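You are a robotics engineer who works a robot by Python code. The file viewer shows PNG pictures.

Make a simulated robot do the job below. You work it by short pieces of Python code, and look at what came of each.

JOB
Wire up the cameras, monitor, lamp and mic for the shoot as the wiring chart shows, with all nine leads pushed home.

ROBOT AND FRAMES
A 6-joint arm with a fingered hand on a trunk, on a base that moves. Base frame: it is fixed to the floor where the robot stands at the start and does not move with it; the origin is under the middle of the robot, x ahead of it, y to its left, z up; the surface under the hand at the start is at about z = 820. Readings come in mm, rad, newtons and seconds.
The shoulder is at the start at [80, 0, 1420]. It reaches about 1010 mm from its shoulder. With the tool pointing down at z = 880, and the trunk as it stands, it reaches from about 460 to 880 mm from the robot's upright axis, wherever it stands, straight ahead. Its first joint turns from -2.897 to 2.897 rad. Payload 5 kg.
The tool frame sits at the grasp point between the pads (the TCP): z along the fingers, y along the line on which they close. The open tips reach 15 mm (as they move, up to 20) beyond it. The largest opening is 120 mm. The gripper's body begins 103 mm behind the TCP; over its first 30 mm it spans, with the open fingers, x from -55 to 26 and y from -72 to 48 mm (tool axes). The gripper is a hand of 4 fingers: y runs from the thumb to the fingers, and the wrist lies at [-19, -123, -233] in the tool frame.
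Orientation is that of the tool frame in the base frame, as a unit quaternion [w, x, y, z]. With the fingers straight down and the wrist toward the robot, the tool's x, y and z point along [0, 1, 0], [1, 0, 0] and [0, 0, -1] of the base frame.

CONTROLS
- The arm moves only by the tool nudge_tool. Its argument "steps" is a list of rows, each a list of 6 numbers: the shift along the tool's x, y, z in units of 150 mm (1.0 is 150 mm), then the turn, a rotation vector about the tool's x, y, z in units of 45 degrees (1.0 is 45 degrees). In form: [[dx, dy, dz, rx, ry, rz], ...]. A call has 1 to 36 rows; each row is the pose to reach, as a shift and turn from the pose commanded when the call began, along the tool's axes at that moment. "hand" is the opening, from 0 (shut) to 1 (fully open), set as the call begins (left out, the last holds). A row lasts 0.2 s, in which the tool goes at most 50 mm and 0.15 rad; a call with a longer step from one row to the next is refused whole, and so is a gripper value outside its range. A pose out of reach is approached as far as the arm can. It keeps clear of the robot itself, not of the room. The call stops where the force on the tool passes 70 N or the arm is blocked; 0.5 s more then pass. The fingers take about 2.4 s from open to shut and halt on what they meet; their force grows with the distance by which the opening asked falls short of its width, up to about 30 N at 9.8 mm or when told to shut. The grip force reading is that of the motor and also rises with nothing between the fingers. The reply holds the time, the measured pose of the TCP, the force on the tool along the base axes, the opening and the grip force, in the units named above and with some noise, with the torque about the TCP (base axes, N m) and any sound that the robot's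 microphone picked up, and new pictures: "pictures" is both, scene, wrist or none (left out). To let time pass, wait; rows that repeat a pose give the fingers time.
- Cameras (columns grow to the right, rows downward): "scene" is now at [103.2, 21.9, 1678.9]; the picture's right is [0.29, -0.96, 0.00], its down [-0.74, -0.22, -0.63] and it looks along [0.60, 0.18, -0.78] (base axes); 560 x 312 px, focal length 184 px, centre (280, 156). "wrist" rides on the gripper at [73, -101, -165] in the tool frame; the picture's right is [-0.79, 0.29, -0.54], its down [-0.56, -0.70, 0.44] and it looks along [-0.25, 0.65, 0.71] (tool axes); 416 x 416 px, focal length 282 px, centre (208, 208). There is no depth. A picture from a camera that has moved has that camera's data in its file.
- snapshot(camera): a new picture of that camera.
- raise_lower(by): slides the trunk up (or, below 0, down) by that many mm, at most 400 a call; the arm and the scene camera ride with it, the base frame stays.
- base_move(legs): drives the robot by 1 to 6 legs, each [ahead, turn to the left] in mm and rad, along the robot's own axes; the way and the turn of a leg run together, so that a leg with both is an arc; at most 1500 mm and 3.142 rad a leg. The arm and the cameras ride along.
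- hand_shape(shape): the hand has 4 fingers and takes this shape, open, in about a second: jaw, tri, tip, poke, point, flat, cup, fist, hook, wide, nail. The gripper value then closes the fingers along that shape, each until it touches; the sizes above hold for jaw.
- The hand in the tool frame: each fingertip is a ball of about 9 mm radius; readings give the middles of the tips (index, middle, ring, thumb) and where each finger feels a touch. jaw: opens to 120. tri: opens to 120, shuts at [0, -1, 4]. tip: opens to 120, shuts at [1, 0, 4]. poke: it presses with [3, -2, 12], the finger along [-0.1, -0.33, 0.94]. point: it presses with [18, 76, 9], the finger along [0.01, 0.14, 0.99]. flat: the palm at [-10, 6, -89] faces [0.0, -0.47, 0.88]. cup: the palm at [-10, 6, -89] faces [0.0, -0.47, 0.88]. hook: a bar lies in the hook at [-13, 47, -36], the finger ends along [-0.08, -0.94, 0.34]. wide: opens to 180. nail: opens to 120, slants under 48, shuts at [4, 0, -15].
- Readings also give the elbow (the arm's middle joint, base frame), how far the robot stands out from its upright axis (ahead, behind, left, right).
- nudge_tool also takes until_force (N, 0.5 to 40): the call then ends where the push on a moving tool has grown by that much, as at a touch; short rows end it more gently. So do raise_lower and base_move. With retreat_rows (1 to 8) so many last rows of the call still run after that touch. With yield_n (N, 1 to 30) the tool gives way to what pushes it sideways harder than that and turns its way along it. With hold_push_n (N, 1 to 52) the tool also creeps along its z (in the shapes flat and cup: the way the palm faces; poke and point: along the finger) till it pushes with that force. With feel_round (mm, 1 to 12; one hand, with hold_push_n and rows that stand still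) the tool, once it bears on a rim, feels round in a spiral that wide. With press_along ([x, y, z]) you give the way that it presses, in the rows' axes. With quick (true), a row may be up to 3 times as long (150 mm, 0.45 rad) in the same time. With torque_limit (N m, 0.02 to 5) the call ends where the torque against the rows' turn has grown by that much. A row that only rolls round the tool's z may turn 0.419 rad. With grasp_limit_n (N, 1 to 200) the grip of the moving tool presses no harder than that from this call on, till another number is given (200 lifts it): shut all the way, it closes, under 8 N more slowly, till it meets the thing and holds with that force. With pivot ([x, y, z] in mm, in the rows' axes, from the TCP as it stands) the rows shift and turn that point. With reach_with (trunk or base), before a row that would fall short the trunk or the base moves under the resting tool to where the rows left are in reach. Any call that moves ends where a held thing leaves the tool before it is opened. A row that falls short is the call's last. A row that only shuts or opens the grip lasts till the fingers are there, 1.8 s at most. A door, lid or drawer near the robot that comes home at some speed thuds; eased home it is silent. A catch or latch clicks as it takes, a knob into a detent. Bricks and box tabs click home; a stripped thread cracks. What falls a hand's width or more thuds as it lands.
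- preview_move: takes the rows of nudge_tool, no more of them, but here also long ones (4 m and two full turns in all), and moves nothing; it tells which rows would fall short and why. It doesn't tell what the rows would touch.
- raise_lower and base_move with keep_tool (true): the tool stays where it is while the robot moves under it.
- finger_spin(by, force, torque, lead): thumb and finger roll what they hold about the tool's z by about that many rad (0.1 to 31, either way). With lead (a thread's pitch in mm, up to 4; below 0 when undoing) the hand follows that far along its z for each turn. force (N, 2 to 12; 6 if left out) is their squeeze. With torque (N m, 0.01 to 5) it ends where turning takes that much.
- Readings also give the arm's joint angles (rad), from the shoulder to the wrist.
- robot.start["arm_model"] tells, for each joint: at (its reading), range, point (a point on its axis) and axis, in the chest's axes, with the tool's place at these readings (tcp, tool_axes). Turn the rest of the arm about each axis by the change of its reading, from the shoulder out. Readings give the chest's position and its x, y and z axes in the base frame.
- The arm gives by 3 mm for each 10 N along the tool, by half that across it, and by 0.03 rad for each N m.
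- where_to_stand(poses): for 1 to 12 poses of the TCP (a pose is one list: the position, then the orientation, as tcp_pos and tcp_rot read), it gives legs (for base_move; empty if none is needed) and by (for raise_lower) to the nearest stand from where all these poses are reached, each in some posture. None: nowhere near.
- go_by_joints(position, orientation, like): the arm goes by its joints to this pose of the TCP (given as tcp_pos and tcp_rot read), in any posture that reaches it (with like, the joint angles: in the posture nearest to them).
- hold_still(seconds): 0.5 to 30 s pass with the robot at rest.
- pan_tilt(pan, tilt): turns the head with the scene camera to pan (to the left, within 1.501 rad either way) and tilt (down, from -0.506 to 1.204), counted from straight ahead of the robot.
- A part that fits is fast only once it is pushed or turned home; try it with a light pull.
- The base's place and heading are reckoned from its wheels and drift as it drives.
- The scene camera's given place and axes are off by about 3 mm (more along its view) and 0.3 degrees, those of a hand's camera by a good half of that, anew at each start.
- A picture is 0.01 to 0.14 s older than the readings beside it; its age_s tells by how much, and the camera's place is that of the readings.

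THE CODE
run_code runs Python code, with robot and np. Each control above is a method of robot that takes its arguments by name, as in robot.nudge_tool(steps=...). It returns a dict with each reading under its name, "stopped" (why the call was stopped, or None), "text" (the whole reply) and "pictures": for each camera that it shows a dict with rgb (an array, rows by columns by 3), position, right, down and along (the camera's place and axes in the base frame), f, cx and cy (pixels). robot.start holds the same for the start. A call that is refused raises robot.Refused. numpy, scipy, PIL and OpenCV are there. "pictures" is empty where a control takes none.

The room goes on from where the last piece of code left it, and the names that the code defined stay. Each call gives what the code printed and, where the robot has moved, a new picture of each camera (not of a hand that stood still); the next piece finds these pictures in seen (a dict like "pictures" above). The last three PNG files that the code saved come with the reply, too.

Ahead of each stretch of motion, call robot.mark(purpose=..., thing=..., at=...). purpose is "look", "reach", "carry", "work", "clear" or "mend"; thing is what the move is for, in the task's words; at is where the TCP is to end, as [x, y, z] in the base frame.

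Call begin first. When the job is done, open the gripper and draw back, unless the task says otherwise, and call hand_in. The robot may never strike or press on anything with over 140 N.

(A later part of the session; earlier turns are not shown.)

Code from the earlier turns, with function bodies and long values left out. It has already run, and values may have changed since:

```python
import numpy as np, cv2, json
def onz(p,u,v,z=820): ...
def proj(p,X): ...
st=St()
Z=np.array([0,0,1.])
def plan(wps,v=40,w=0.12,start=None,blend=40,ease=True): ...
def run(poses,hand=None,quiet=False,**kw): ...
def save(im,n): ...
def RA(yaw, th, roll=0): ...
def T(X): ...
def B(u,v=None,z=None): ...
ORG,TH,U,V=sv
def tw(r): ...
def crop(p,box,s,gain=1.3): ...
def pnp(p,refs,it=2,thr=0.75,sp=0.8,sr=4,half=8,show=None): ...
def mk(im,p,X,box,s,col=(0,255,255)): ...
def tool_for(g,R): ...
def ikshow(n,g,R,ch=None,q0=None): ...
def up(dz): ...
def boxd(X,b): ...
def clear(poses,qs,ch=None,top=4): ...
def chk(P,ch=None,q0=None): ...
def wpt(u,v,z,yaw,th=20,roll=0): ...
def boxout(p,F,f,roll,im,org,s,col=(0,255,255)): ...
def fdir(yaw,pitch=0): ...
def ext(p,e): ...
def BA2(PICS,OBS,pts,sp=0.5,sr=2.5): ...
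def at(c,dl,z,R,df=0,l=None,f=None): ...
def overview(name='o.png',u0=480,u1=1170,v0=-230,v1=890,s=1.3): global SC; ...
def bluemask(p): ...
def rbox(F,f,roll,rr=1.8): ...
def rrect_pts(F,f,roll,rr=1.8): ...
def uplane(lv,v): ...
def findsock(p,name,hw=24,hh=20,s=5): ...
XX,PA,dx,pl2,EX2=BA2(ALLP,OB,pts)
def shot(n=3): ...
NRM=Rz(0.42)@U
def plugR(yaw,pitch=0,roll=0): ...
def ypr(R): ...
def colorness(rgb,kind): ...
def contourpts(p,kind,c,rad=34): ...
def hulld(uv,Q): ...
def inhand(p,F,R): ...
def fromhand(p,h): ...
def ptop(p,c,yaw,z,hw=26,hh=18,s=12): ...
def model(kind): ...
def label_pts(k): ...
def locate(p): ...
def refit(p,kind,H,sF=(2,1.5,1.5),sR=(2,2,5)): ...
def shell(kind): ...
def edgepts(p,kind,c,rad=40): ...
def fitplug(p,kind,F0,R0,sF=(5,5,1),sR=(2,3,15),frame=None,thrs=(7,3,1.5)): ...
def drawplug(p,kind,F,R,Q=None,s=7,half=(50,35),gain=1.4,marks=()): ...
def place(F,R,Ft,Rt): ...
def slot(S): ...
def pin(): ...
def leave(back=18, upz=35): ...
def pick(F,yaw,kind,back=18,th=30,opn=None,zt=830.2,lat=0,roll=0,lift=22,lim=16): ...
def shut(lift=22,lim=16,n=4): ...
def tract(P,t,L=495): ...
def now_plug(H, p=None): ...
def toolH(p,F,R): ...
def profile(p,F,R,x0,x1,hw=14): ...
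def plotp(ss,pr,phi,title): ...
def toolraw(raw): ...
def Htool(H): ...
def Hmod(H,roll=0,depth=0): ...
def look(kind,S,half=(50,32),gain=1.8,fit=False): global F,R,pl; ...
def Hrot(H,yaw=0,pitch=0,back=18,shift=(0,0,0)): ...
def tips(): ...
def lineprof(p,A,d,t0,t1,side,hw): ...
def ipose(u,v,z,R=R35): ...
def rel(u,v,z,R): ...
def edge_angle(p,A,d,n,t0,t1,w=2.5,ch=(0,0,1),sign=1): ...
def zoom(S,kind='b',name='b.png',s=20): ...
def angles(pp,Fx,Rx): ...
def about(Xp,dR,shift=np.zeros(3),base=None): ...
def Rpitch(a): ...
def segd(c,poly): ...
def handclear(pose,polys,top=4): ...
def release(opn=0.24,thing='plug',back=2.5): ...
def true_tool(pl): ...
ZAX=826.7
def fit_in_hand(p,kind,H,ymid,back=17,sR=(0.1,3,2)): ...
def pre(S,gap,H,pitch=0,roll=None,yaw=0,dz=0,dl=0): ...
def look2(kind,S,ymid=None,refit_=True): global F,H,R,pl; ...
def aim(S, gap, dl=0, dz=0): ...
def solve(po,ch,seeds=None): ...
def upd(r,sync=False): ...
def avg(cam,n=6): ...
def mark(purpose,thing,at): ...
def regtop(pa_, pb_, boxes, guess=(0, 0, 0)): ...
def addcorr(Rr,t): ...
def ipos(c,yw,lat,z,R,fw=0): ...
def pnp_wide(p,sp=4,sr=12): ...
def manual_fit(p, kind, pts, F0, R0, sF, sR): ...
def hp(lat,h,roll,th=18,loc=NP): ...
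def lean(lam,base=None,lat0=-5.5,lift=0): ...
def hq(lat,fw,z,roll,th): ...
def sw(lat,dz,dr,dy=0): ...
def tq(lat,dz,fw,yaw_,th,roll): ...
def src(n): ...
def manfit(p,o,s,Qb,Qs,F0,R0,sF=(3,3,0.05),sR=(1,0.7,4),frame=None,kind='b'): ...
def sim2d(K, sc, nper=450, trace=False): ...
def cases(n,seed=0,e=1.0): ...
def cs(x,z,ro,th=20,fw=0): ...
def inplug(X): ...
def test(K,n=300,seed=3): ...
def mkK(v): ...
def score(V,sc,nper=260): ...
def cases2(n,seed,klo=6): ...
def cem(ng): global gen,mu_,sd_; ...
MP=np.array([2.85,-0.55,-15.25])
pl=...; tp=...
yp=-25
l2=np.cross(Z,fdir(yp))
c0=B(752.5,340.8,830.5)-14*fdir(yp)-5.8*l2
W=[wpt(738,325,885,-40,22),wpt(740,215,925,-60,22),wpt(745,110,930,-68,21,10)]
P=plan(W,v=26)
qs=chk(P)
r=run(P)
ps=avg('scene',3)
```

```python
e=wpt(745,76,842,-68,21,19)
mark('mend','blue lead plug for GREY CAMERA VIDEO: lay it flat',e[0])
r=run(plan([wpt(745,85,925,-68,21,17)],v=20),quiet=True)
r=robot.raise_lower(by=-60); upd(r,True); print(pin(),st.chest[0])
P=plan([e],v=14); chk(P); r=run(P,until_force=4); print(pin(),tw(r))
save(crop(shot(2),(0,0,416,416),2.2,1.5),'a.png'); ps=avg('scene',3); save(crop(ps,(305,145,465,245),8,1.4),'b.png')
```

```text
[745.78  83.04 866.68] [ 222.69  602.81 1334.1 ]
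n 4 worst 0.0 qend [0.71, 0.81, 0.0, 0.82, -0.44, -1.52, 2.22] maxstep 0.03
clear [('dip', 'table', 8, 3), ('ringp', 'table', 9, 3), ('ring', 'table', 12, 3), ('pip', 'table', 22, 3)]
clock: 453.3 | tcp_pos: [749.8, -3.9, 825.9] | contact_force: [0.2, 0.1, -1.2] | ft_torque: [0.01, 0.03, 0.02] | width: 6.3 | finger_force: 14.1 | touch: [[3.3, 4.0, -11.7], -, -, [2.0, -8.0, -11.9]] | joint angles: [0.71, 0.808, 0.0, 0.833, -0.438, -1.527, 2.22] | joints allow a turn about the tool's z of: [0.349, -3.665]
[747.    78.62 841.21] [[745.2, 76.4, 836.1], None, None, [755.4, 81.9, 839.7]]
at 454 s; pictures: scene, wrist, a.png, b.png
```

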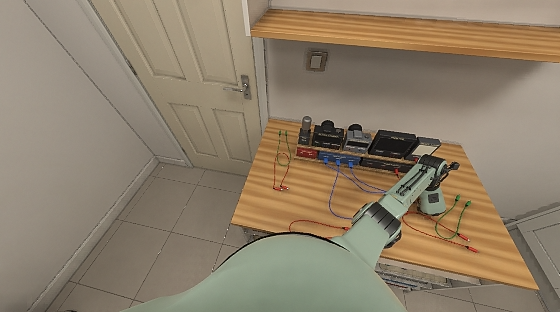

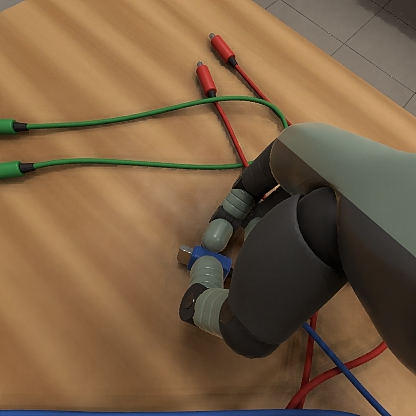

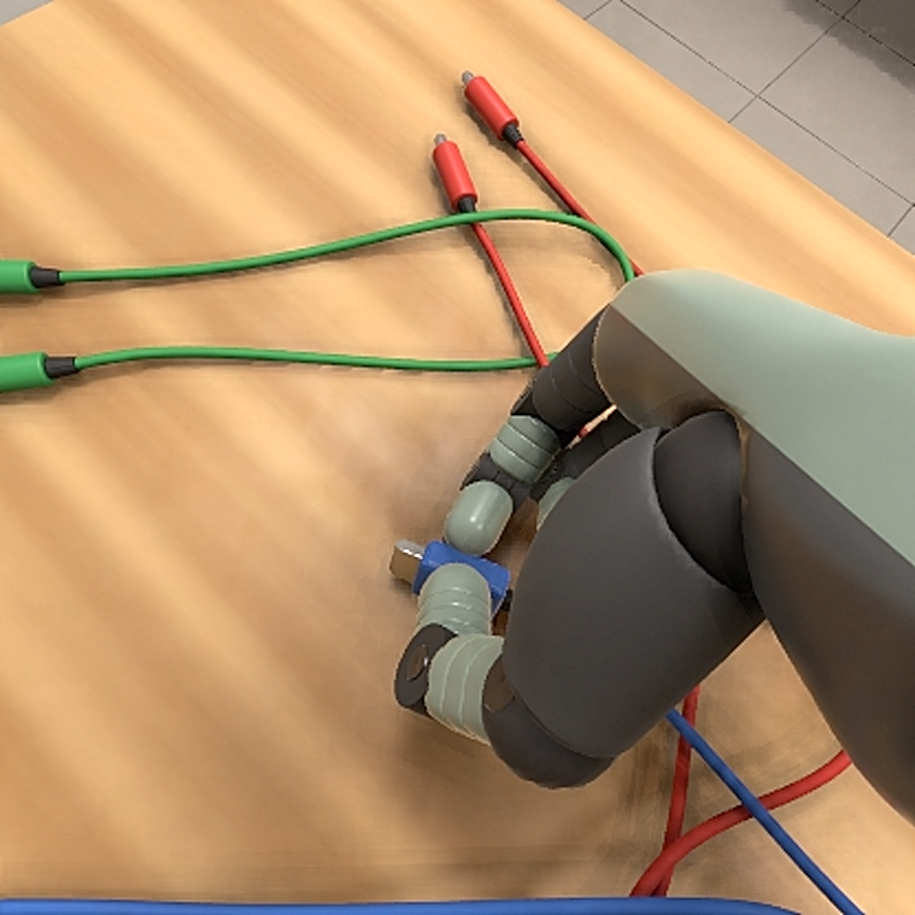

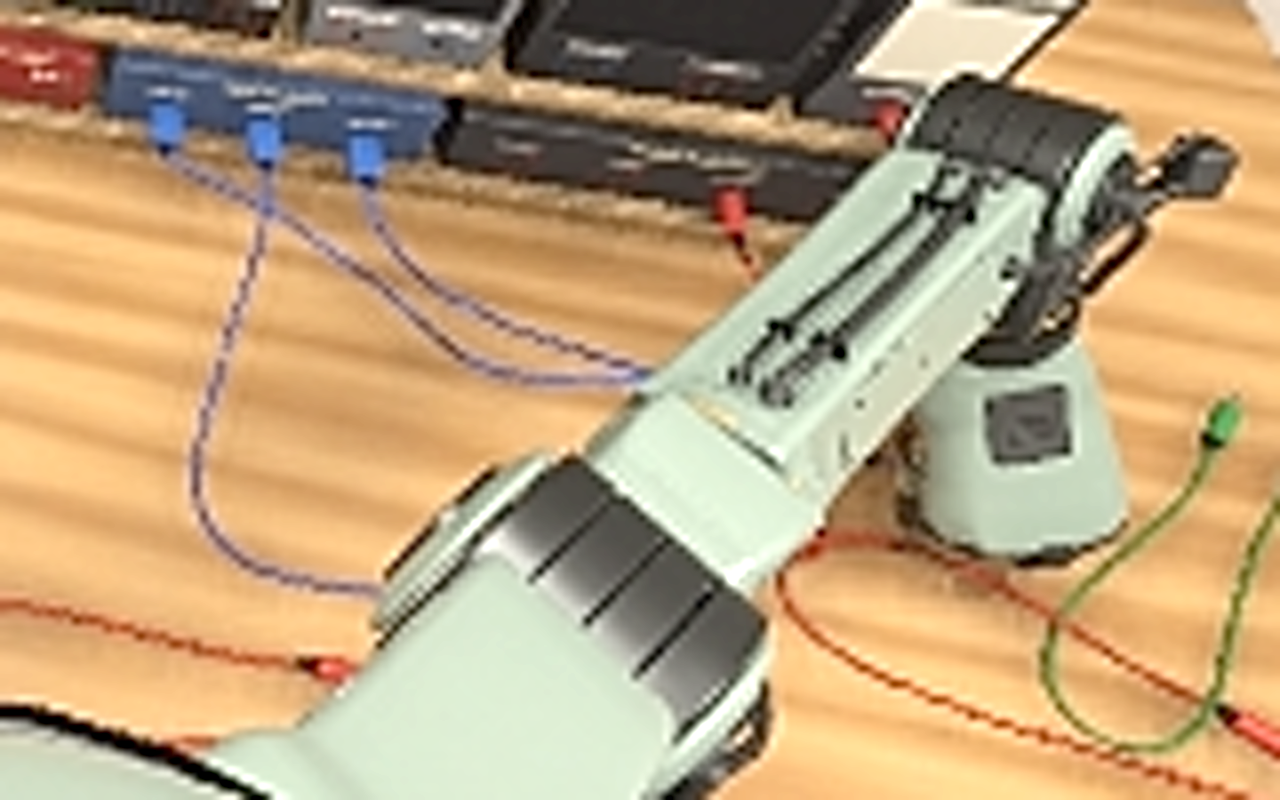

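```python
pw=shot(4); tp,tR=true_tool(pw); OFF=st.cp-tp; print(OFF,T(tp+tR@MP))
yw=-68; yp=yw+3; l2=np.cross(Z,fdir(yp)); c0=tp+tR@MP+1.0*l2; c0[2]=821
r=run([cs(7,23,21),cs(11.5,24.2,22),cs(18,24.5,22),cs(24,23.3,20),cs(27,22.5,18)],hand=0.165); print(pin(),tw(r))
pw=shot(4); save(crop(pw,(160,215,260,295),10,1.8),'a.png')
```

```text
[ 1.28 -3.14 -0.06] [744.08  79.64 841.35]
clock: 455.2 | tcp_pos: [723.2, -13.3, 828.1] | contact_force: [0.3, 0.3, -0.4] | ft_torque: [0.0, -0.01, -0.01] | width: 20.4 | finger_force: 0.0 | joint angles: [0.749, 0.782, 0.0, 0.888, -0.435, -1.557, 2.157] | joints allow a turn about the tool's z of: [0.524, -3.665]
[721.85  66.06 843.51] []
at 455 s; pictures: scene, wrist, a.png
```

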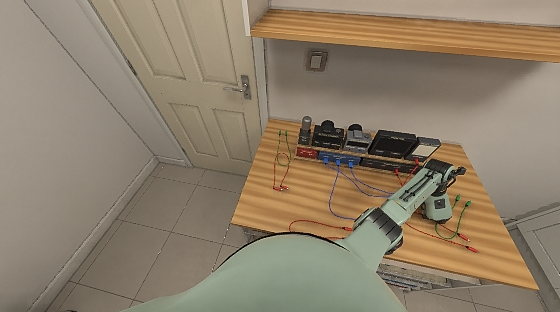

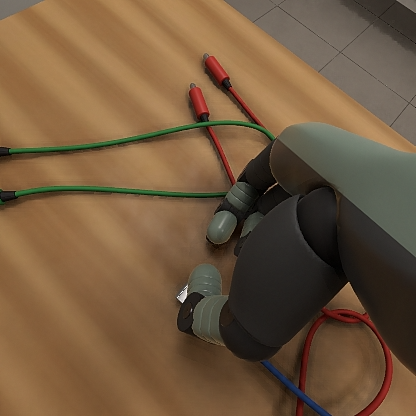

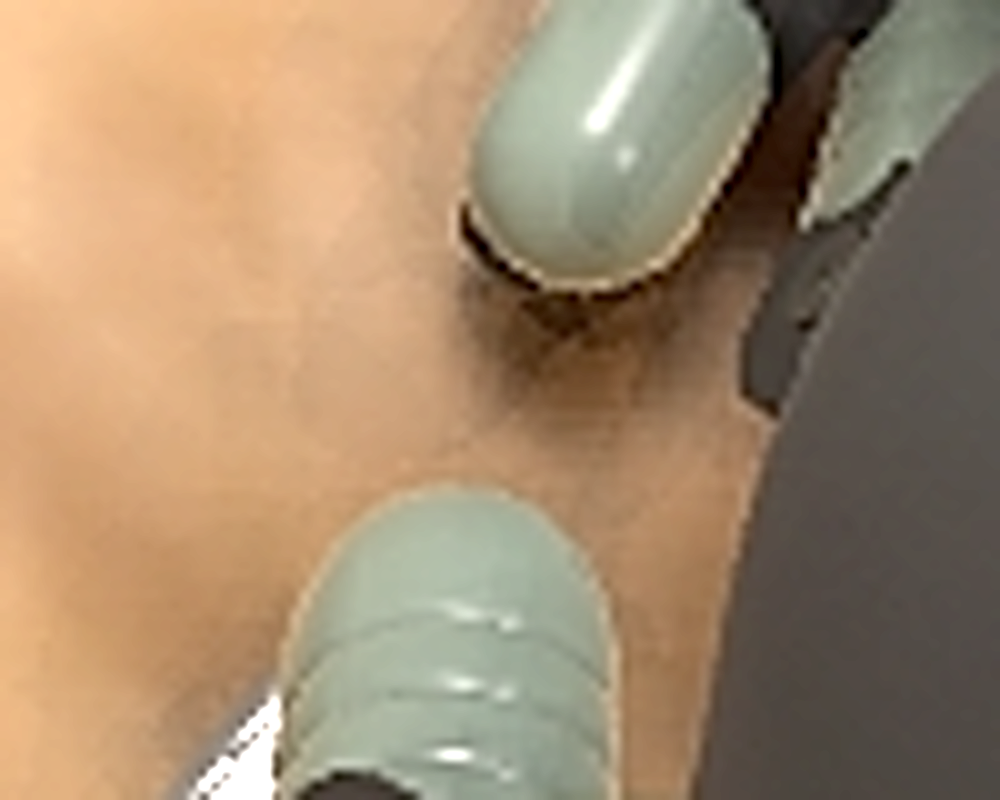

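```python
Xs=onz(pw,183.5,293,829); print(T(Xs),T(onz(pw,264,364,825)),T(onz(pw,320,410,825)))
save(crop(pw,(160,265,230,335),12,1.5),'b.png')
Fg=Xs-5*fdir(-72); Fg[2]=ZAX; c=Fg-16*fdir(-72); e=at(c,5,858,RA(-70,27))
P=plan([(st.cp+14*Z,st.cR),e],v=16,blend=10); qs=chk(P); print(qs.min(0))
mark('reach','blue lead plug for GREY CAMERA VIDEO',e[0])
r=run(P,hand=0.26); print(pin())
pw=shot(4); tp,tR=true_tool(pw); OFF=st.cp-tp; print(OFF)
F,R,Q,e=fitplug(pw,'b',Fg,plugR(-72),sF=(6,6,0.05),sR=(1,1,12),frame=np.eye(3),thrs=(14,7,3,1.5)); print(T(F),ypr(R),e,len(Q))
save(drawplug(pw,'b',F,R,Q,s=10,gain=1.7),'a.png')
```

```text
[749.82  69.63 829.  ] [745.25 139.72 825.  ] [741.02 183.78 825.  ]
n 5 worst 0.0 qend [0.59, 0.96, 0.0, 0.46, -0.78, -1.53, 2.45] maxstep 0.19
clear [('dip', 'table', 18, 0), ('ringp', 'table', 20, 0), ('ring', 'table', 22, 0), ('pip', 'table', 33, 0)]
[ 0.59  0.79  0.    0.46 -0.78 -1.59  2.15]
clock: 456.7 | tcp_pos: [748.8, 2.5, 841.9] | contact_force: [-0.5, 0.1, -0.4] | ft_torque: [0.0, -0.03, 0.01] | width: 30.6 | finger_force: 0.1 | joint angles: [0.586, 0.93, 0.0, 0.51, -0.78, -1.538, 2.433] | joints allow a turn about the tool's z of: [0.0, -4.189]
[749.63  88.46 857.72]
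[ 1.14 -1.64  0.55]
[753.32  76.09 826.7 ] [-72.26   0.14  -0.15] 0.7582284947631954 69
at 457 s; pictures: scene, wrist, b.png, a.png
```

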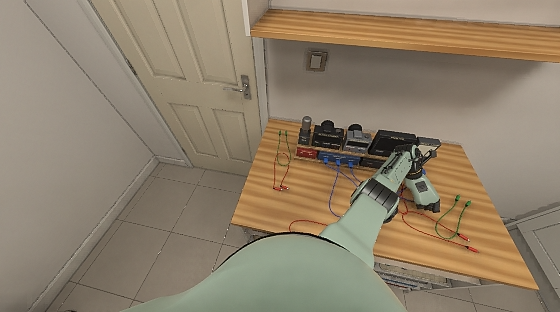

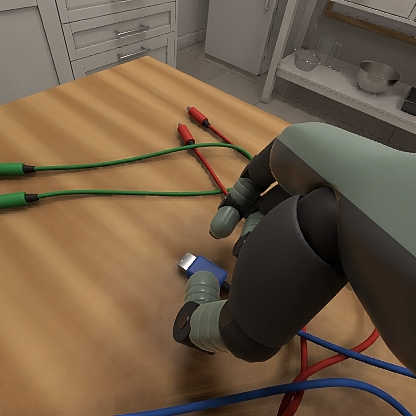

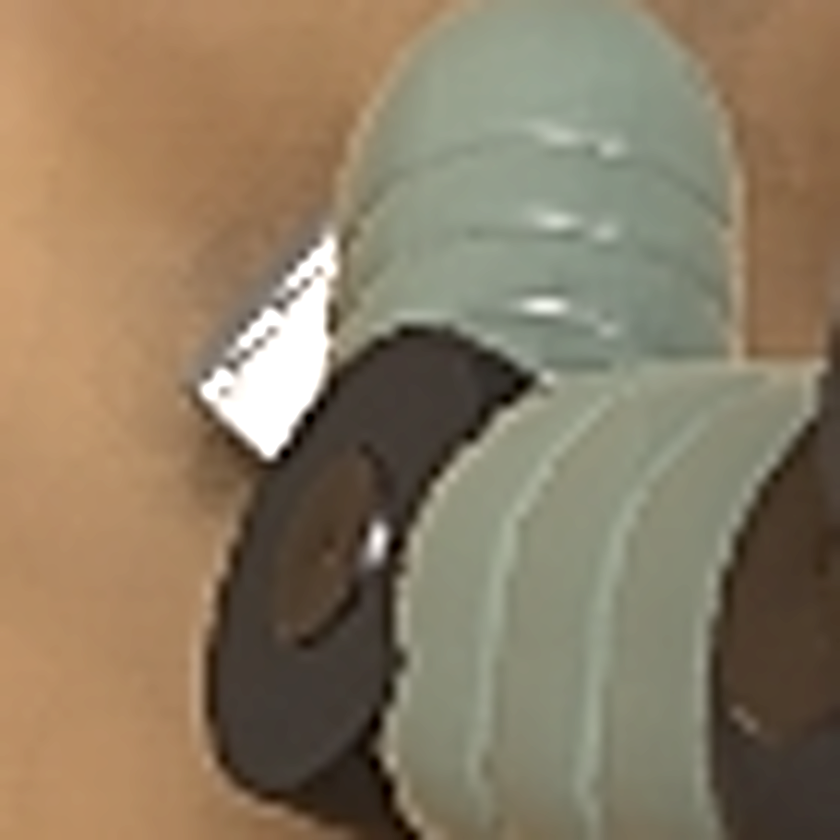

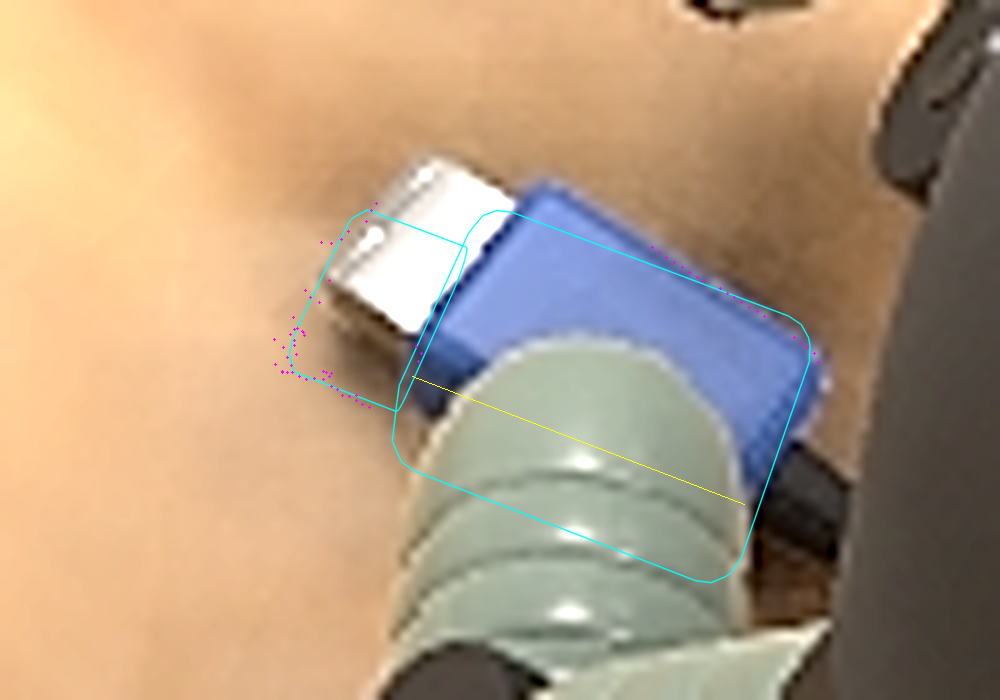

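```python
def org(p,F,R,half=(50,35)):
    cc=proj(p,F-6*R[:,0]); return np.array([int(np.clip(cc[0]-half[0],0,416-2*half[0])),int(np.clip(cc[1]-half[1],0,416-2*half[1]))])
o=org(pw,F,R)
Qb=[(550,178),(650,243),(760,312),(815,355),(830,390),(795,440),(755,500),(520,195),(405,345),(412,395),(435,418)]
Qs=[(435,155),(500,195),(400,185),(355,235),(322,285),(335,315),(385,350)]
F,R=manfit(pw,o,10,Qb,Qs,F,plugR(-85),sF=(6,6,0.05),sR=(1,1,12)); print(T(F),ypr(R)); Ftab=F.copy(); Rtab=plugR(ypr(R)[0])
save(drawplug(pw,'b',F,R,None,s=10,gain=1.7),'a.png')
c=F-16.5*fdir(ypr(R)[0])
for yaw in (-75,-82):
    for dz in (0,-24):
        q=solve(at(c,0,833.8,RA(yaw,30)),up(dz)); print(yaw,dz,None if q is None else q.round(2))
```

```text
res [ 0.4 -0.2 -0.  -0.4  0.6 -0.7 -0.6  0.1  0.2 -0.7 -0.7  0.3  0.5 -0.7
 -0.5  0.1  1.1  1.2]
[748.63  75.53 826.7 ] [-86.2    0.08  -0.48]
-75 0 None
-75 -24 None
-82 0 None
-82 -24 None
at 457 s; pictures: a.png
```

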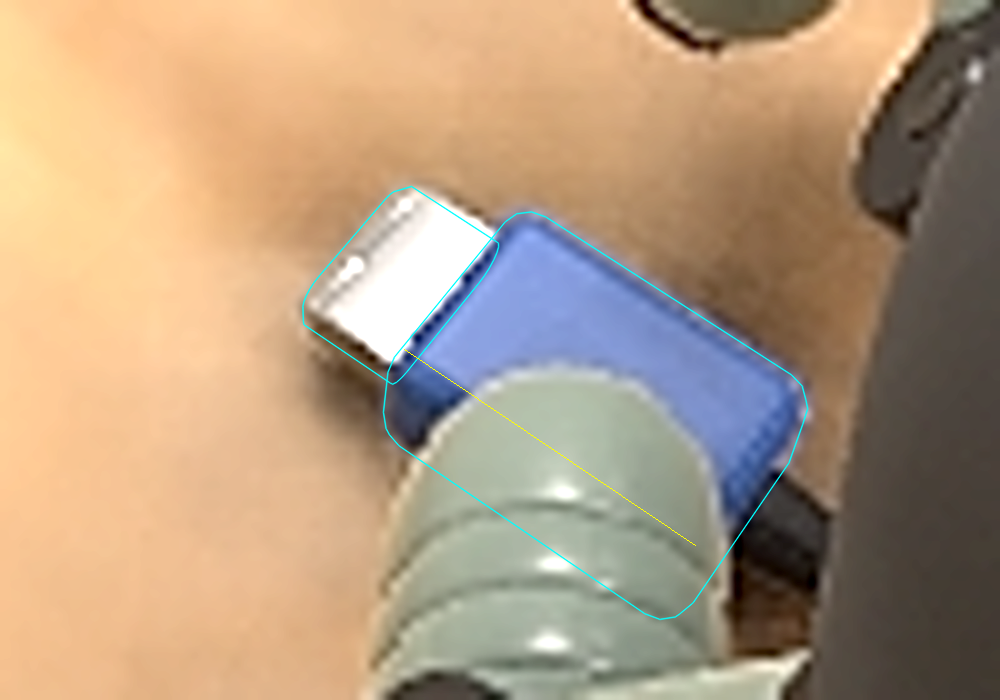

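```python
for dz in (-40,-60,-80,-100):
    out=[]
    for po in (at(c,0,833.8,RA(-76,30)),at(c,0,833.8,RA(-82,30)),(st.cp,st.cR),wpt(750,180,900,-50,30),wpt(890,373,931,-5,30),wpt(640,255,834,-18,33),wpt(890,536,931,-5,33)):
        q=solve(po,up(dz)); out.append(None if q is None else q[[3,5,6]].round(2).tolist())
    print(dz,out)
clear([at(c,0,833.8,RA(-78,30))],[solve(at(c,0,833.8,RA(-78,30)),up(-70))],up(-70))
```

```text
-40 [[0.32, -1.54, 2.61], None, [0.68, -1.65, 2.33], [1.45, -1.74, 1.89], [1.66, -1.55, 1.45], [2.03, -1.33, 1.41], [1.72, -1.68, 1.68]]
-60 [[0.51, -1.63, 2.51], None, [0.75, -1.69, 2.28], [1.48, -1.77, 1.86], [1.69, -1.59, 1.42], [2.08, -1.39, 1.38], [1.75, -1.72, 1.64]]
-80 [[0.61, -1.69, 2.45], None, [0.81, -1.73, 2.24], [1.51, -1.8, 1.82], [1.71, -1.63, 1.39], [2.12, -1.44, 1.35], [1.77, -1.75, 1.61]]
-100 [[0.69, -1.74, 2.4], [0.41, -1.71, 2.58], [0.86, -1.77, 2.2], [1.53, -1.83, 1.79], [1.73, -1.67, 1.37], [2.15, -1.5, 1.33], [1.79, -1.79, 1.58]]
clear [('ring', 'table', 5, 0), ('ringp', 'table', 9, 0), ('thk', 'table', 11, 0), ('dip', 'table', 13, 0)]
at 457 s; pictures: none, as the robot has not moved
```

```python
R0=RA(-79,27); mark('reach','blue lead plug for GREY CAMERA VIDEO',at(c,0,833.8,R0)[0])
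r=robot.raise_lower(by=-80,keep_tool=True); upd(r,True); print(r['stopped'],pin(),st.chest[0])
pw=shot(4); tp,tR=true_tool(pw); OFF=st.cp-tp; print(OFF)
F2,R2,Q,e=fitplug(pw,'b',Ftab,Rtab,sF=(2,2,0.05),sR=(1,1,3),frame=np.eye(3),thrs=(4,2,1.5)); print(T(F2),ypr(R2),e,len(Q))
c=(F2+Ftab)/2-16.5*Rtab[:,0]
P=plan([at(c,-0.5,846,R0),at(c,-0.5,833.8,R0)],v=14,blend=8); qs=chk(P); print(qs.min(0))
r=run(P,hand=0.25,quiet=True); print(pin(),r['contact_force'],tw(r))
r=run([(st.cp,st.cR)]*2,hand=0,grasp_limit_n=16); print(tw(r))
pw=shot(4); save(crop(pw,(165,225,245,285),14,1.7),'a.png')
```

```text
None [750.09  88.18 857.33] [ 222.89  602.52 1258.  ]
[ 0.5  -2.32  0.66]
[750.07  76.7  826.7 ] [-86.71  -0.12  -0.66] 0.5917009598006262 81
n 4 worst 0.0 qend [0.58, 1.08, 0.0, 0.35, -0.75, -1.65, 2.55] maxstep 0.2
clear [('ring', 'table', 8, 3), ('thk', 'table', 11, 3), ('ringp', 'table', 11, 3), ('wrist', 'mon', 12, 2)]
[ 0.58  0.93  0.    0.35 -0.78 -1.73  2.31]
[746.6   91.8  835.04] [-0.1, -0.6, -0.1] []
clock: 461.3 | tcp_pos: [745.6, 6.3, 819.7] | contact_force: [0.3, 0.1, 1.0] | mean force: [-0.25, -0.04, 0.22] | ft_torque: [-0.01, 0.02, 0.0] | width: 12.5 | finger_force: 16.3 | touch: [[1.1, 6.9, -7.6], -, -, [0.0, -12.0, -10.1]] | joint angles: [0.585, 1.049, 0.0, 0.436, -0.754, -1.684, 2.513] | joints allow a turn about the tool's z of: [0.0, -4.538]
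[[740.3, 89.0, 827.0], None, None, [758.4, 94.7, 828.7]]
at 461 s; pictures: scene, wrist, a.png
```

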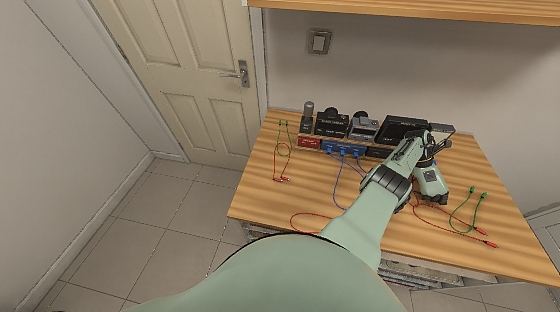

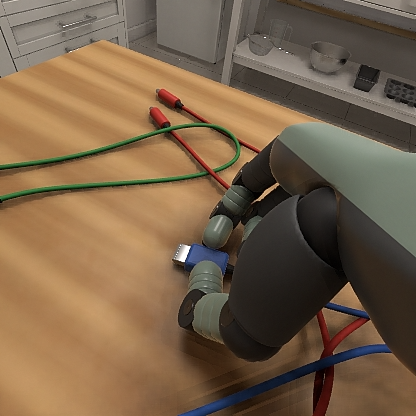

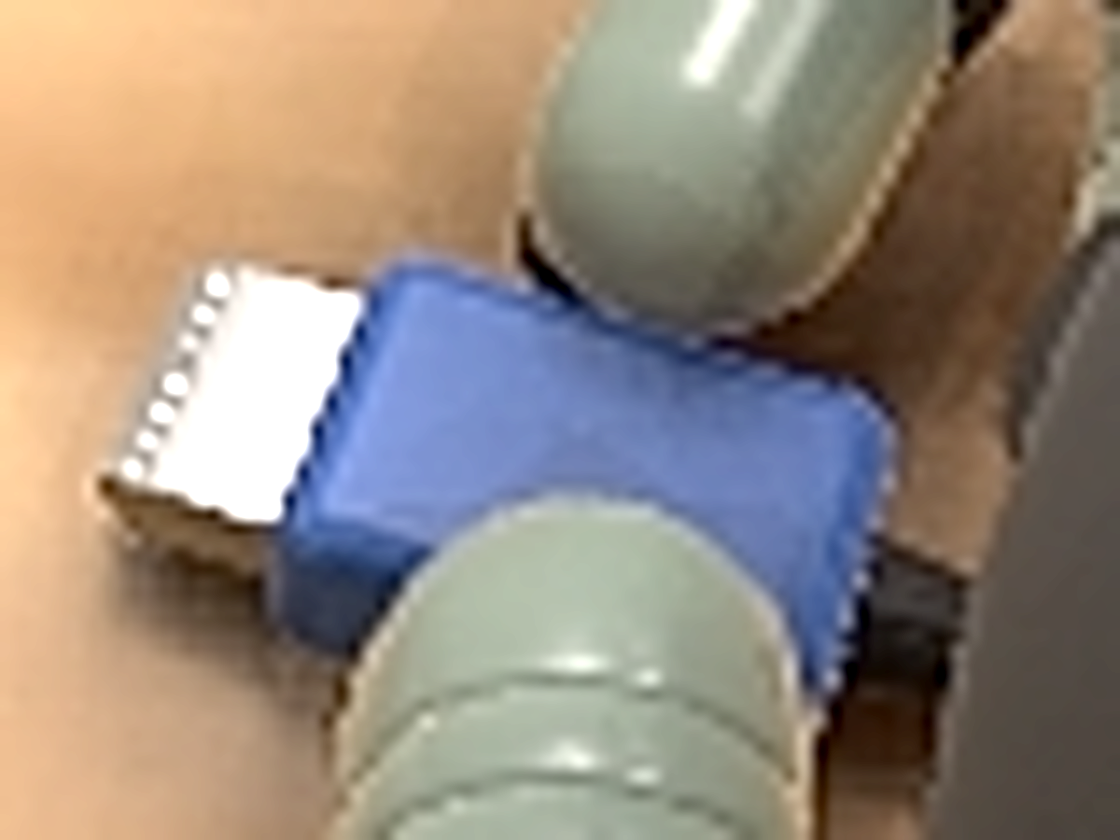

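```python
Qb=[(410,255),(520,287),(760,357),(860,388),(895,425),(880,520),(830,690),(375,278),(272,560),(270,615),(330,652)]
Qs=[(235,262),(340,287),(195,270),(150,380),(100,480),(120,520),(180,555),(250,577)]
F,R=manfit(pw,np.array([165,225]),14,Qb,Qs,Ftab,plugR(-78),sF=(6,6,0.05),sR=(2,1,12)); print(T(F),ypr(R))
H=inhand(pw,F,R); t=Htool(H); print(t[0],t[1][:,0],t[1][:,1],t[0]-16.5*t[1][:,0])
save(drawplug(pw,'b',F,R,None,s=12,half=(38,28),gain=1.6),'b.png')
S=XX['greyV']; OFF=np.array([1.0,0.5,1.0]); e=pre(S,22,H)
W=[(st.cp+30*Z-4*U,st.cR),wpt(755,170,915,-55,28),wpt(790,300,945,-20,28),(e[0]-25*NRM+5*Z,e[1]),e]
P=plan(W,v=36,blend=30); qs=chk(P); print(qs.min(0),qs.max(0))
```

```text
res [-0.  -0.2  0.1  0.1  0.2  0.2  0.   0.1  0.1  0.1 -0.6  0.6  1.2  0.2
 -0.4  0.5  0.1  1.2  1.2]
[751.72  75.42 826.7 ] [-77.89  -0.07  -4.26]
[13.31 -1.4  -0.44] [ 0.89 -0.02  0.45] [-0.05 -1.    0.06] [-1.39 -1.15 -7.95]
n 14 worst 0.0 qend [0.27, 0.54, 0.0, 1.78, -0.45, -1.72, 1.28] maxstep 0.36
clear [('wrist', 'mon', 15, 0), ('ring', 'table', 25, 0), ('thk', 'grey', 28, 13), ('thk', 'table', 29, 0)]
[ 0.27  0.48  0.    0.56 -0.83 -1.87  1.26] [ 0.59  1.01  0.    1.88 -0.45 -1.72  2.45]
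at 461 s; pictures: b.png
```

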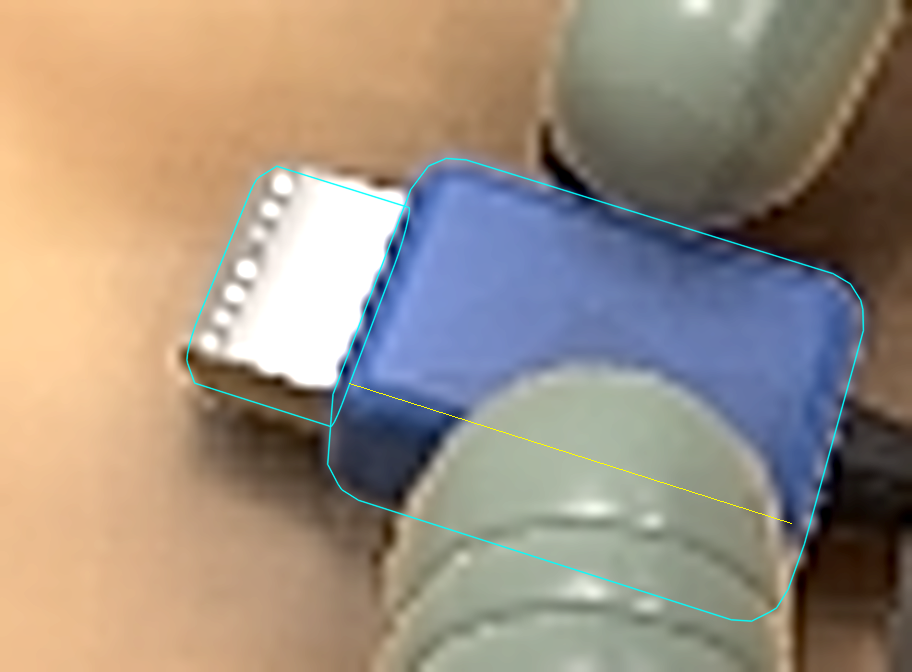

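```python
F,R=manfit(pw,np.array([165,225]),14,Qb,Qs,Ftab,plugR(-78),sF=(6,6,0.05),sR=(0.3,0.5,12)); H=Hmod(inhand(pw,F,R),0,-0.9)
e=pre(S,22,H); W[-2:]=[(e[0]-25*NRM+5*Z,e[1]),e]; P=plan(W,v=34,blend=30)
mark('carry','blue lead plug to GREY CAMERA VIDEO',e[0])
r=run(P)
look('b',S); zoom(S); tp,tR=true_tool(pl); OFF=st.cp-tp; print(OFF)
ps=avg('scene',3); save(crop(ps,(290,120,440,230),8,1.4),'c.png')
```

```text
res [ 0.  -0.2  0.   0.   0.2  0.3 -0.   0.1  0.1  0.1 -0.6  0.9  1.4  0.3
 -0.5  0.4  0.3  1.4  1.4]
clock: 464.9 | tcp_pos: [903.9, 275.4, 917.7] | contact_force: [-0.2, 0.3, 0.0] | ft_torque: [0.0, 0.03, -0.01] | width: 11.5 | finger_force: 16.2 | touch: [[-0.8, 6.7, -8.1], -, -, [0.5, -12.0, -8.8]] | joint angles: [0.243, 0.52, 0.0, 1.777, -0.531, -1.684, 1.274] | joints allow a turn about the tool's z of: [0.524, -3.316]
pnp n 7 med err 0.19 x [ 0.3  -0.16  0.08 -1.04 -1.25  0.2 ]
plug [885.5 375.4 924.7] [ 0.39 -0.29  0.13] to go: along 23.0 left -2.7 up -0.5
[ 1.76 -2.32  0.46]
at 465 s; pictures: scene, wrist, a.png, b.png, c.png
```

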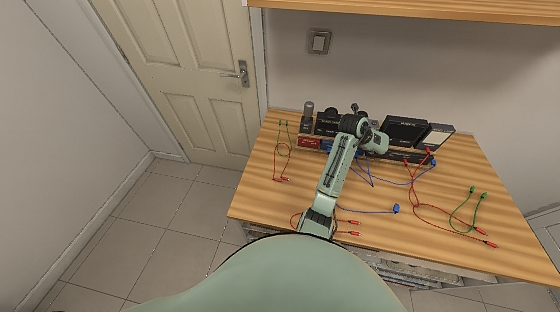

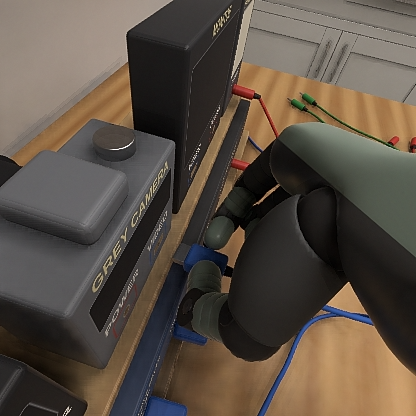

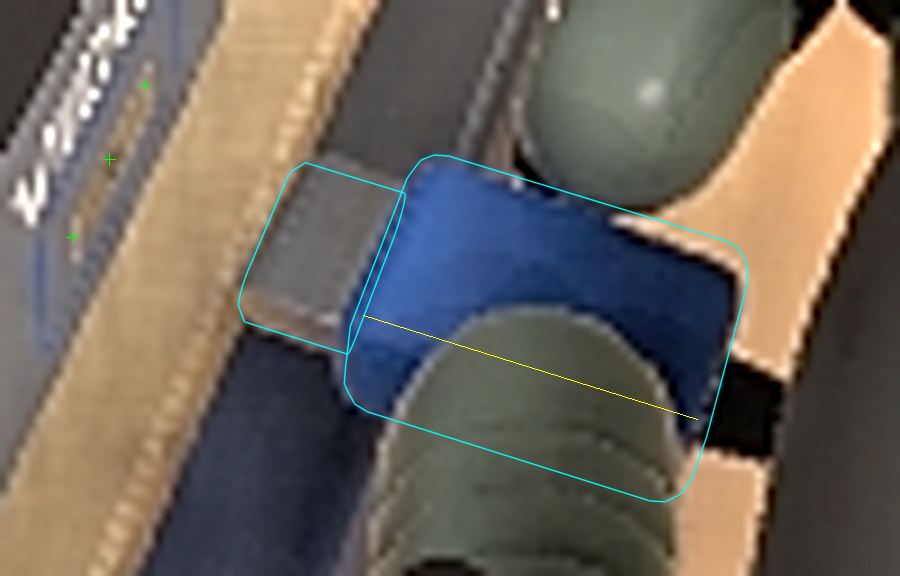

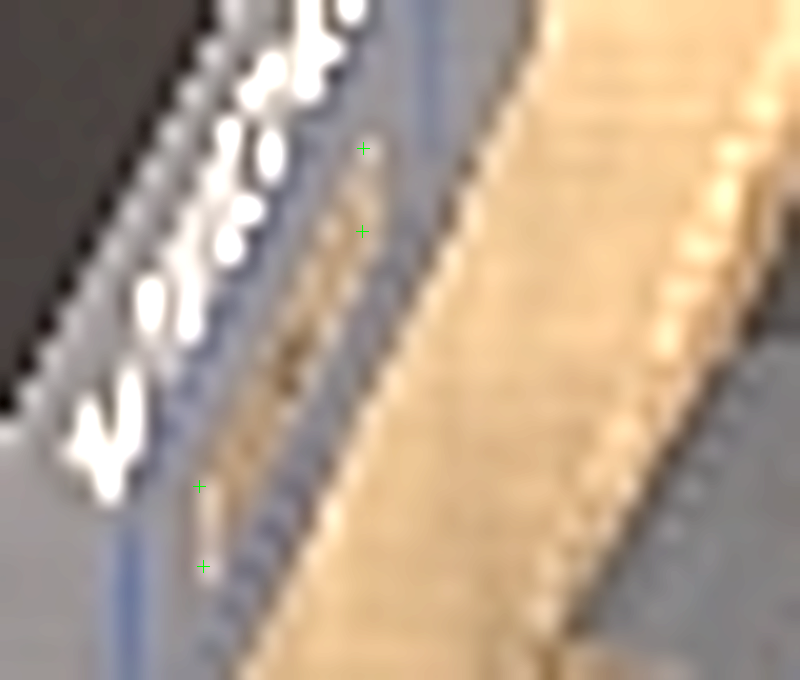

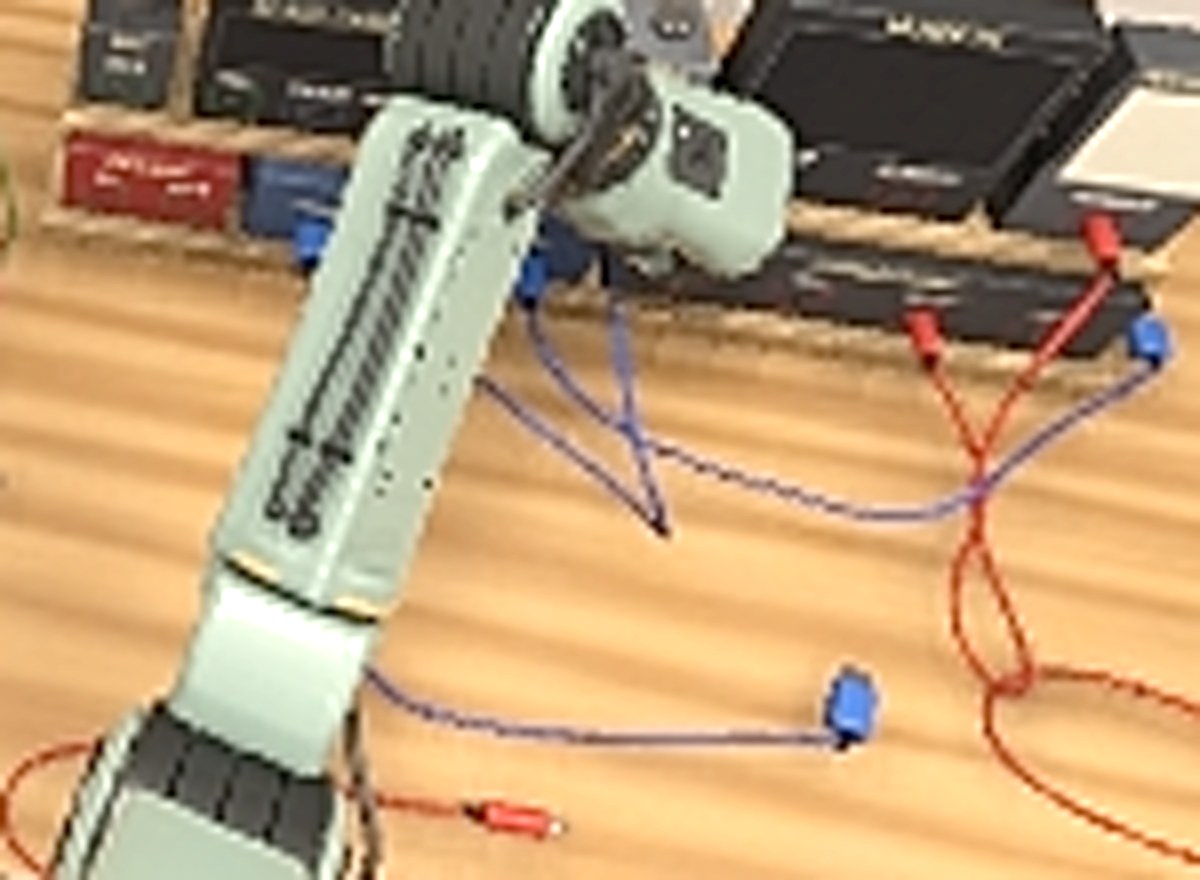

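```python
pl=locate(shot(6)); save(crop(pl,(165,232,245,292),16,2.4),'a.png'); print(st.r['fingertips'])
```

```text
pnp n 7 med err 0.19 x [ 0.31 -0.15  0.08 -1.03 -1.27  0.17]
[[5.2, 13.1, -15.6], [-11.3, -3.4, -69.6], [-33.1, -5.0, -79.0], [3.8, -19.7, -17.1]]
at 465 s; pictures: a.png
```

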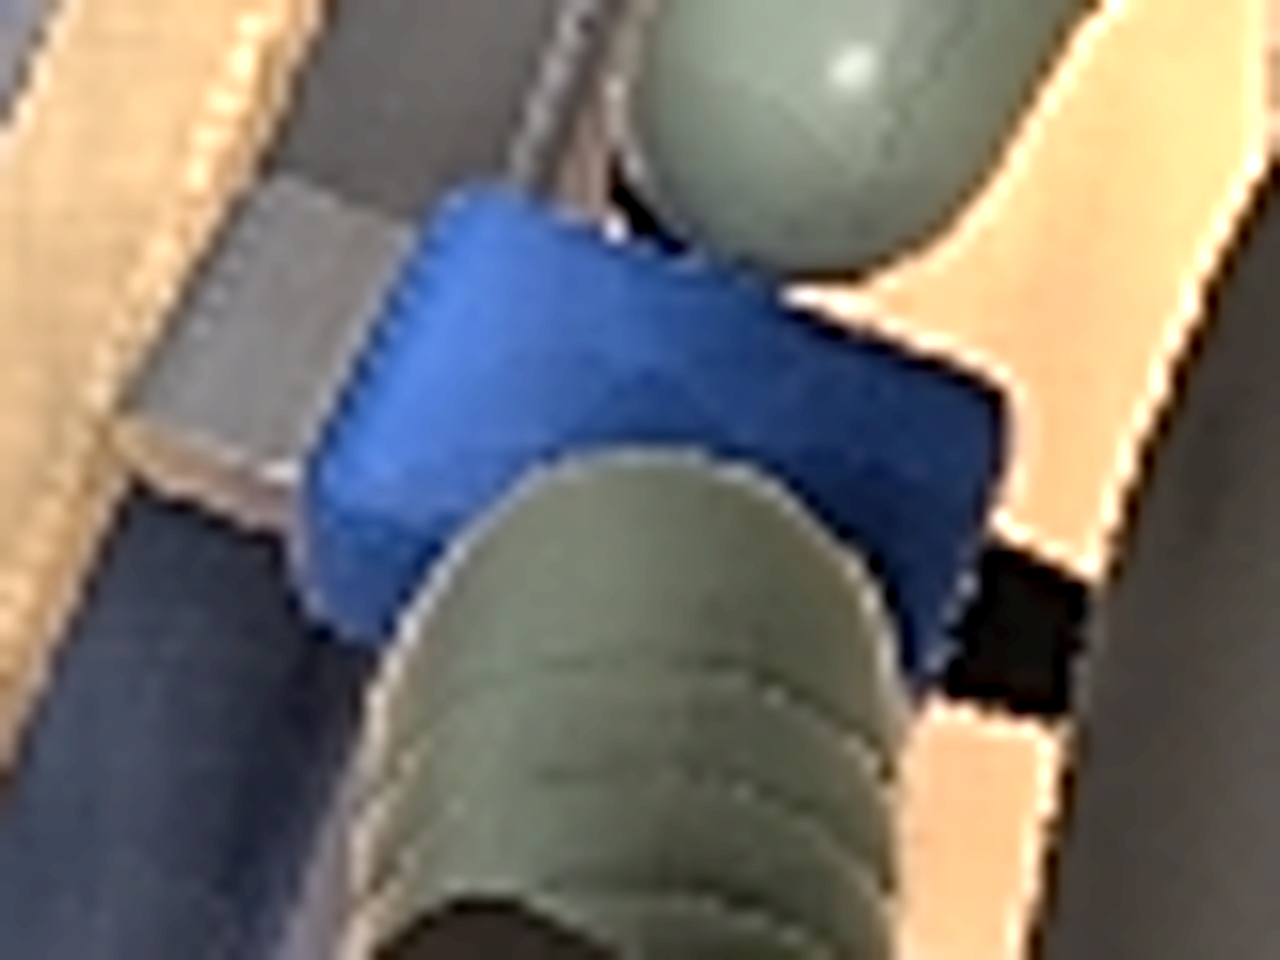

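```python
Qb=[(480,183),(530,200),(700,263),(800,303),(900,343),(985,380),(1008,420),(990,510),(960,595),(925,675),(440,205),(298,520),(298,590),(330,632),(380,648)]
Qs=[(290,172),(350,197),(405,220),(250,205),(190,300),(125,410),(120,450),(150,485),(220,512),(285,535)]
F0,R0=fromhand(pl,H); d=F0-pl['position']; d/=np.linalg.norm(d); e2=np.cross(d,R0[:,0]); e2/=np.linalg.norm(e2); Fr=np.array([np.cross(e2,d),e2,d]).T
ims=[]
for sR in ((0.1,0.1,8),(0.1,8,0.1),(0.1,8,8),(8,8,8)):
    F,R=manfit(pl,np.array([165,232]),16,Qb,Qs,F0,R0,sF=(3,3,0.05),sR=sR,frame=Fr); print(sR,T(F),ypr(R)); ims.append(drawplug(pl,'b',F,R,None,s=9,half=(38,28),gain=2.4))
save(np.vstack([np.hstack(ims[:2]),np.hstack(ims[2:])]),'a.png')
```

```text
res [ 0.2 -0.1  0.1 -0.  -0.1 -0.3 -0.7 -0.5 -0.5 -0.8  0.1 -0.2 -0.3 -0.1
 -0.3  1.5  1.4  1.3 -1.1 -1.3 -0.7 -0.2  0.9  0.9  0.7]
(0.1, 0.1, 8) [885.69 375.4  924.73] [-4.25 -0.29  0.11]
res [ 0.1 -0.   0.1  0.  -0.  -0.1  0.  -0.  -0.4 -1.3 -0.3  0.4 -0.3 -0.
 -0.2  1.5  1.4  1.3 -1.3 -1.3 -0.2 -0.   0.8  0.9  0.7]
(0.1, 8, 0.1) [885.84 375.4  924.76] [0.37 7.25 0.13]
res [ 0.1 -0.   0.1  0.  -0.1 -0.1 -0.1 -0.1 -0.5 -1.2 -0.3  0.3 -0.3 -0.1
 -0.3  1.6  1.5  1.4 -1.3 -1.4 -0.4 -0.1  0.8  0.8  0.7]
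(0.1, 8, 8) [885.85 375.41 924.75] [-0.37  5.95  0.17]
res [ 0.1 -0.1  0.2  0.1  0.1 -0.1 -0.7 -0.6 -0.5 -0.8 -0.1 -0.3  0.1  0.2
 -0.   0.7  0.6  0.6 -1.7 -1.2 -0.4 -0.2  0.4  0.3  0.1]
(8, 8, 8) [885.63 375.37 924.74] [ -4.41   0.36 -13.27]
at 465 s; pictures: a.png
```

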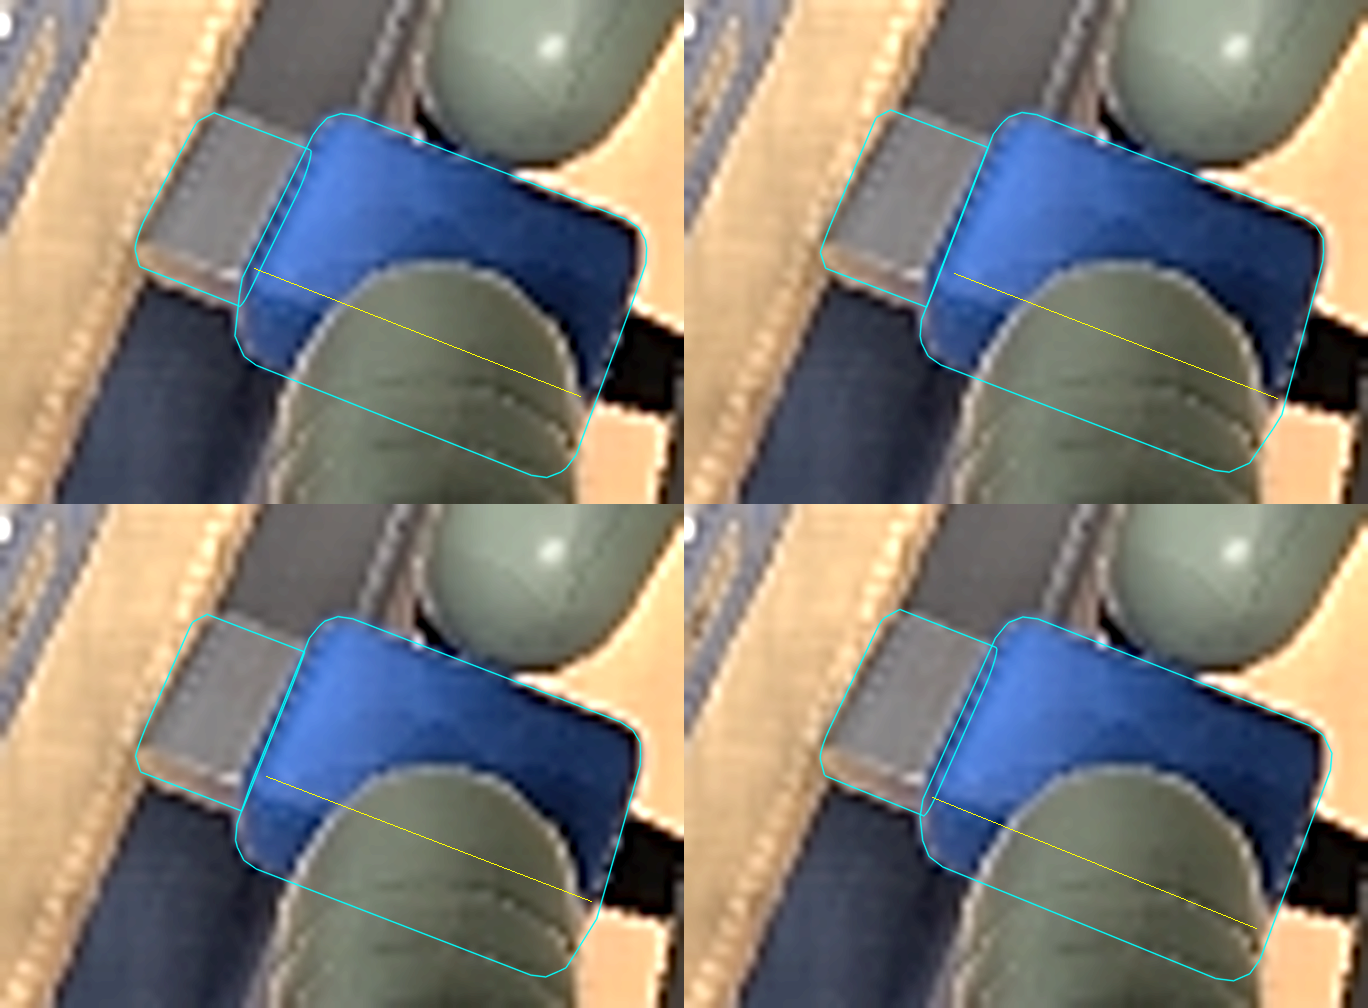

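```python
F,R=manfit(pl,np.array([165,232]),16,Qb,Qs,F0,R0,sF=(3,3,0.05),sR=(0.1,0.1,8),frame=Fr); H=inhand(pl,F,R)
e=aim(S,12.5,dl=-0.2); mark('carry','blue lead plug to GREY CAMERA VIDEO',e[0])
r=run(plan([(e[0]-5*NRM,e[1]),e],v=6,blend=2,ease=False),hand=0,grasp_limit_n=26)
look('b',S,gain=2.4); zoom(S)
```

```text
res [ 0.2 -0.1  0.1 -0.  -0.1 -0.3 -0.7 -0.5 -0.5 -0.8  0.1 -0.2 -0.3 -0.1
 -0.3  1.5  1.4  1.3 -1.1 -1.3 -0.7 -0.2  0.9  0.9  0.7]
clock: 465.7 | tcp_pos: [914.9, 270.6, 915.9] | contact_force: [-0.2, 0.3, 0.0] | ft_torque: [0.01, -0.04, 0.01] | width: 8.1 | finger_force: 11.5 | touch: [[-1.1, 6.0, -6.7], -, -, [-1.0, -13.6, -5.9]] | joint angles: [0.271, 0.522, 0.0, 1.765, -0.466, -1.628, 1.213] | joints allow a turn about the tool's z of: [0.698, -3.316]
pnp n 7 med err 0.15 x [-0.57  0.01  0.25 -1.18  1.1  -0.88]
plug [896.  371.4 924.5] [0.19 0.13 0.02] to go: along 12.5 left 1.3 up -0.3
at 466 s; pictures: scene, wrist, a.png, b.png
```

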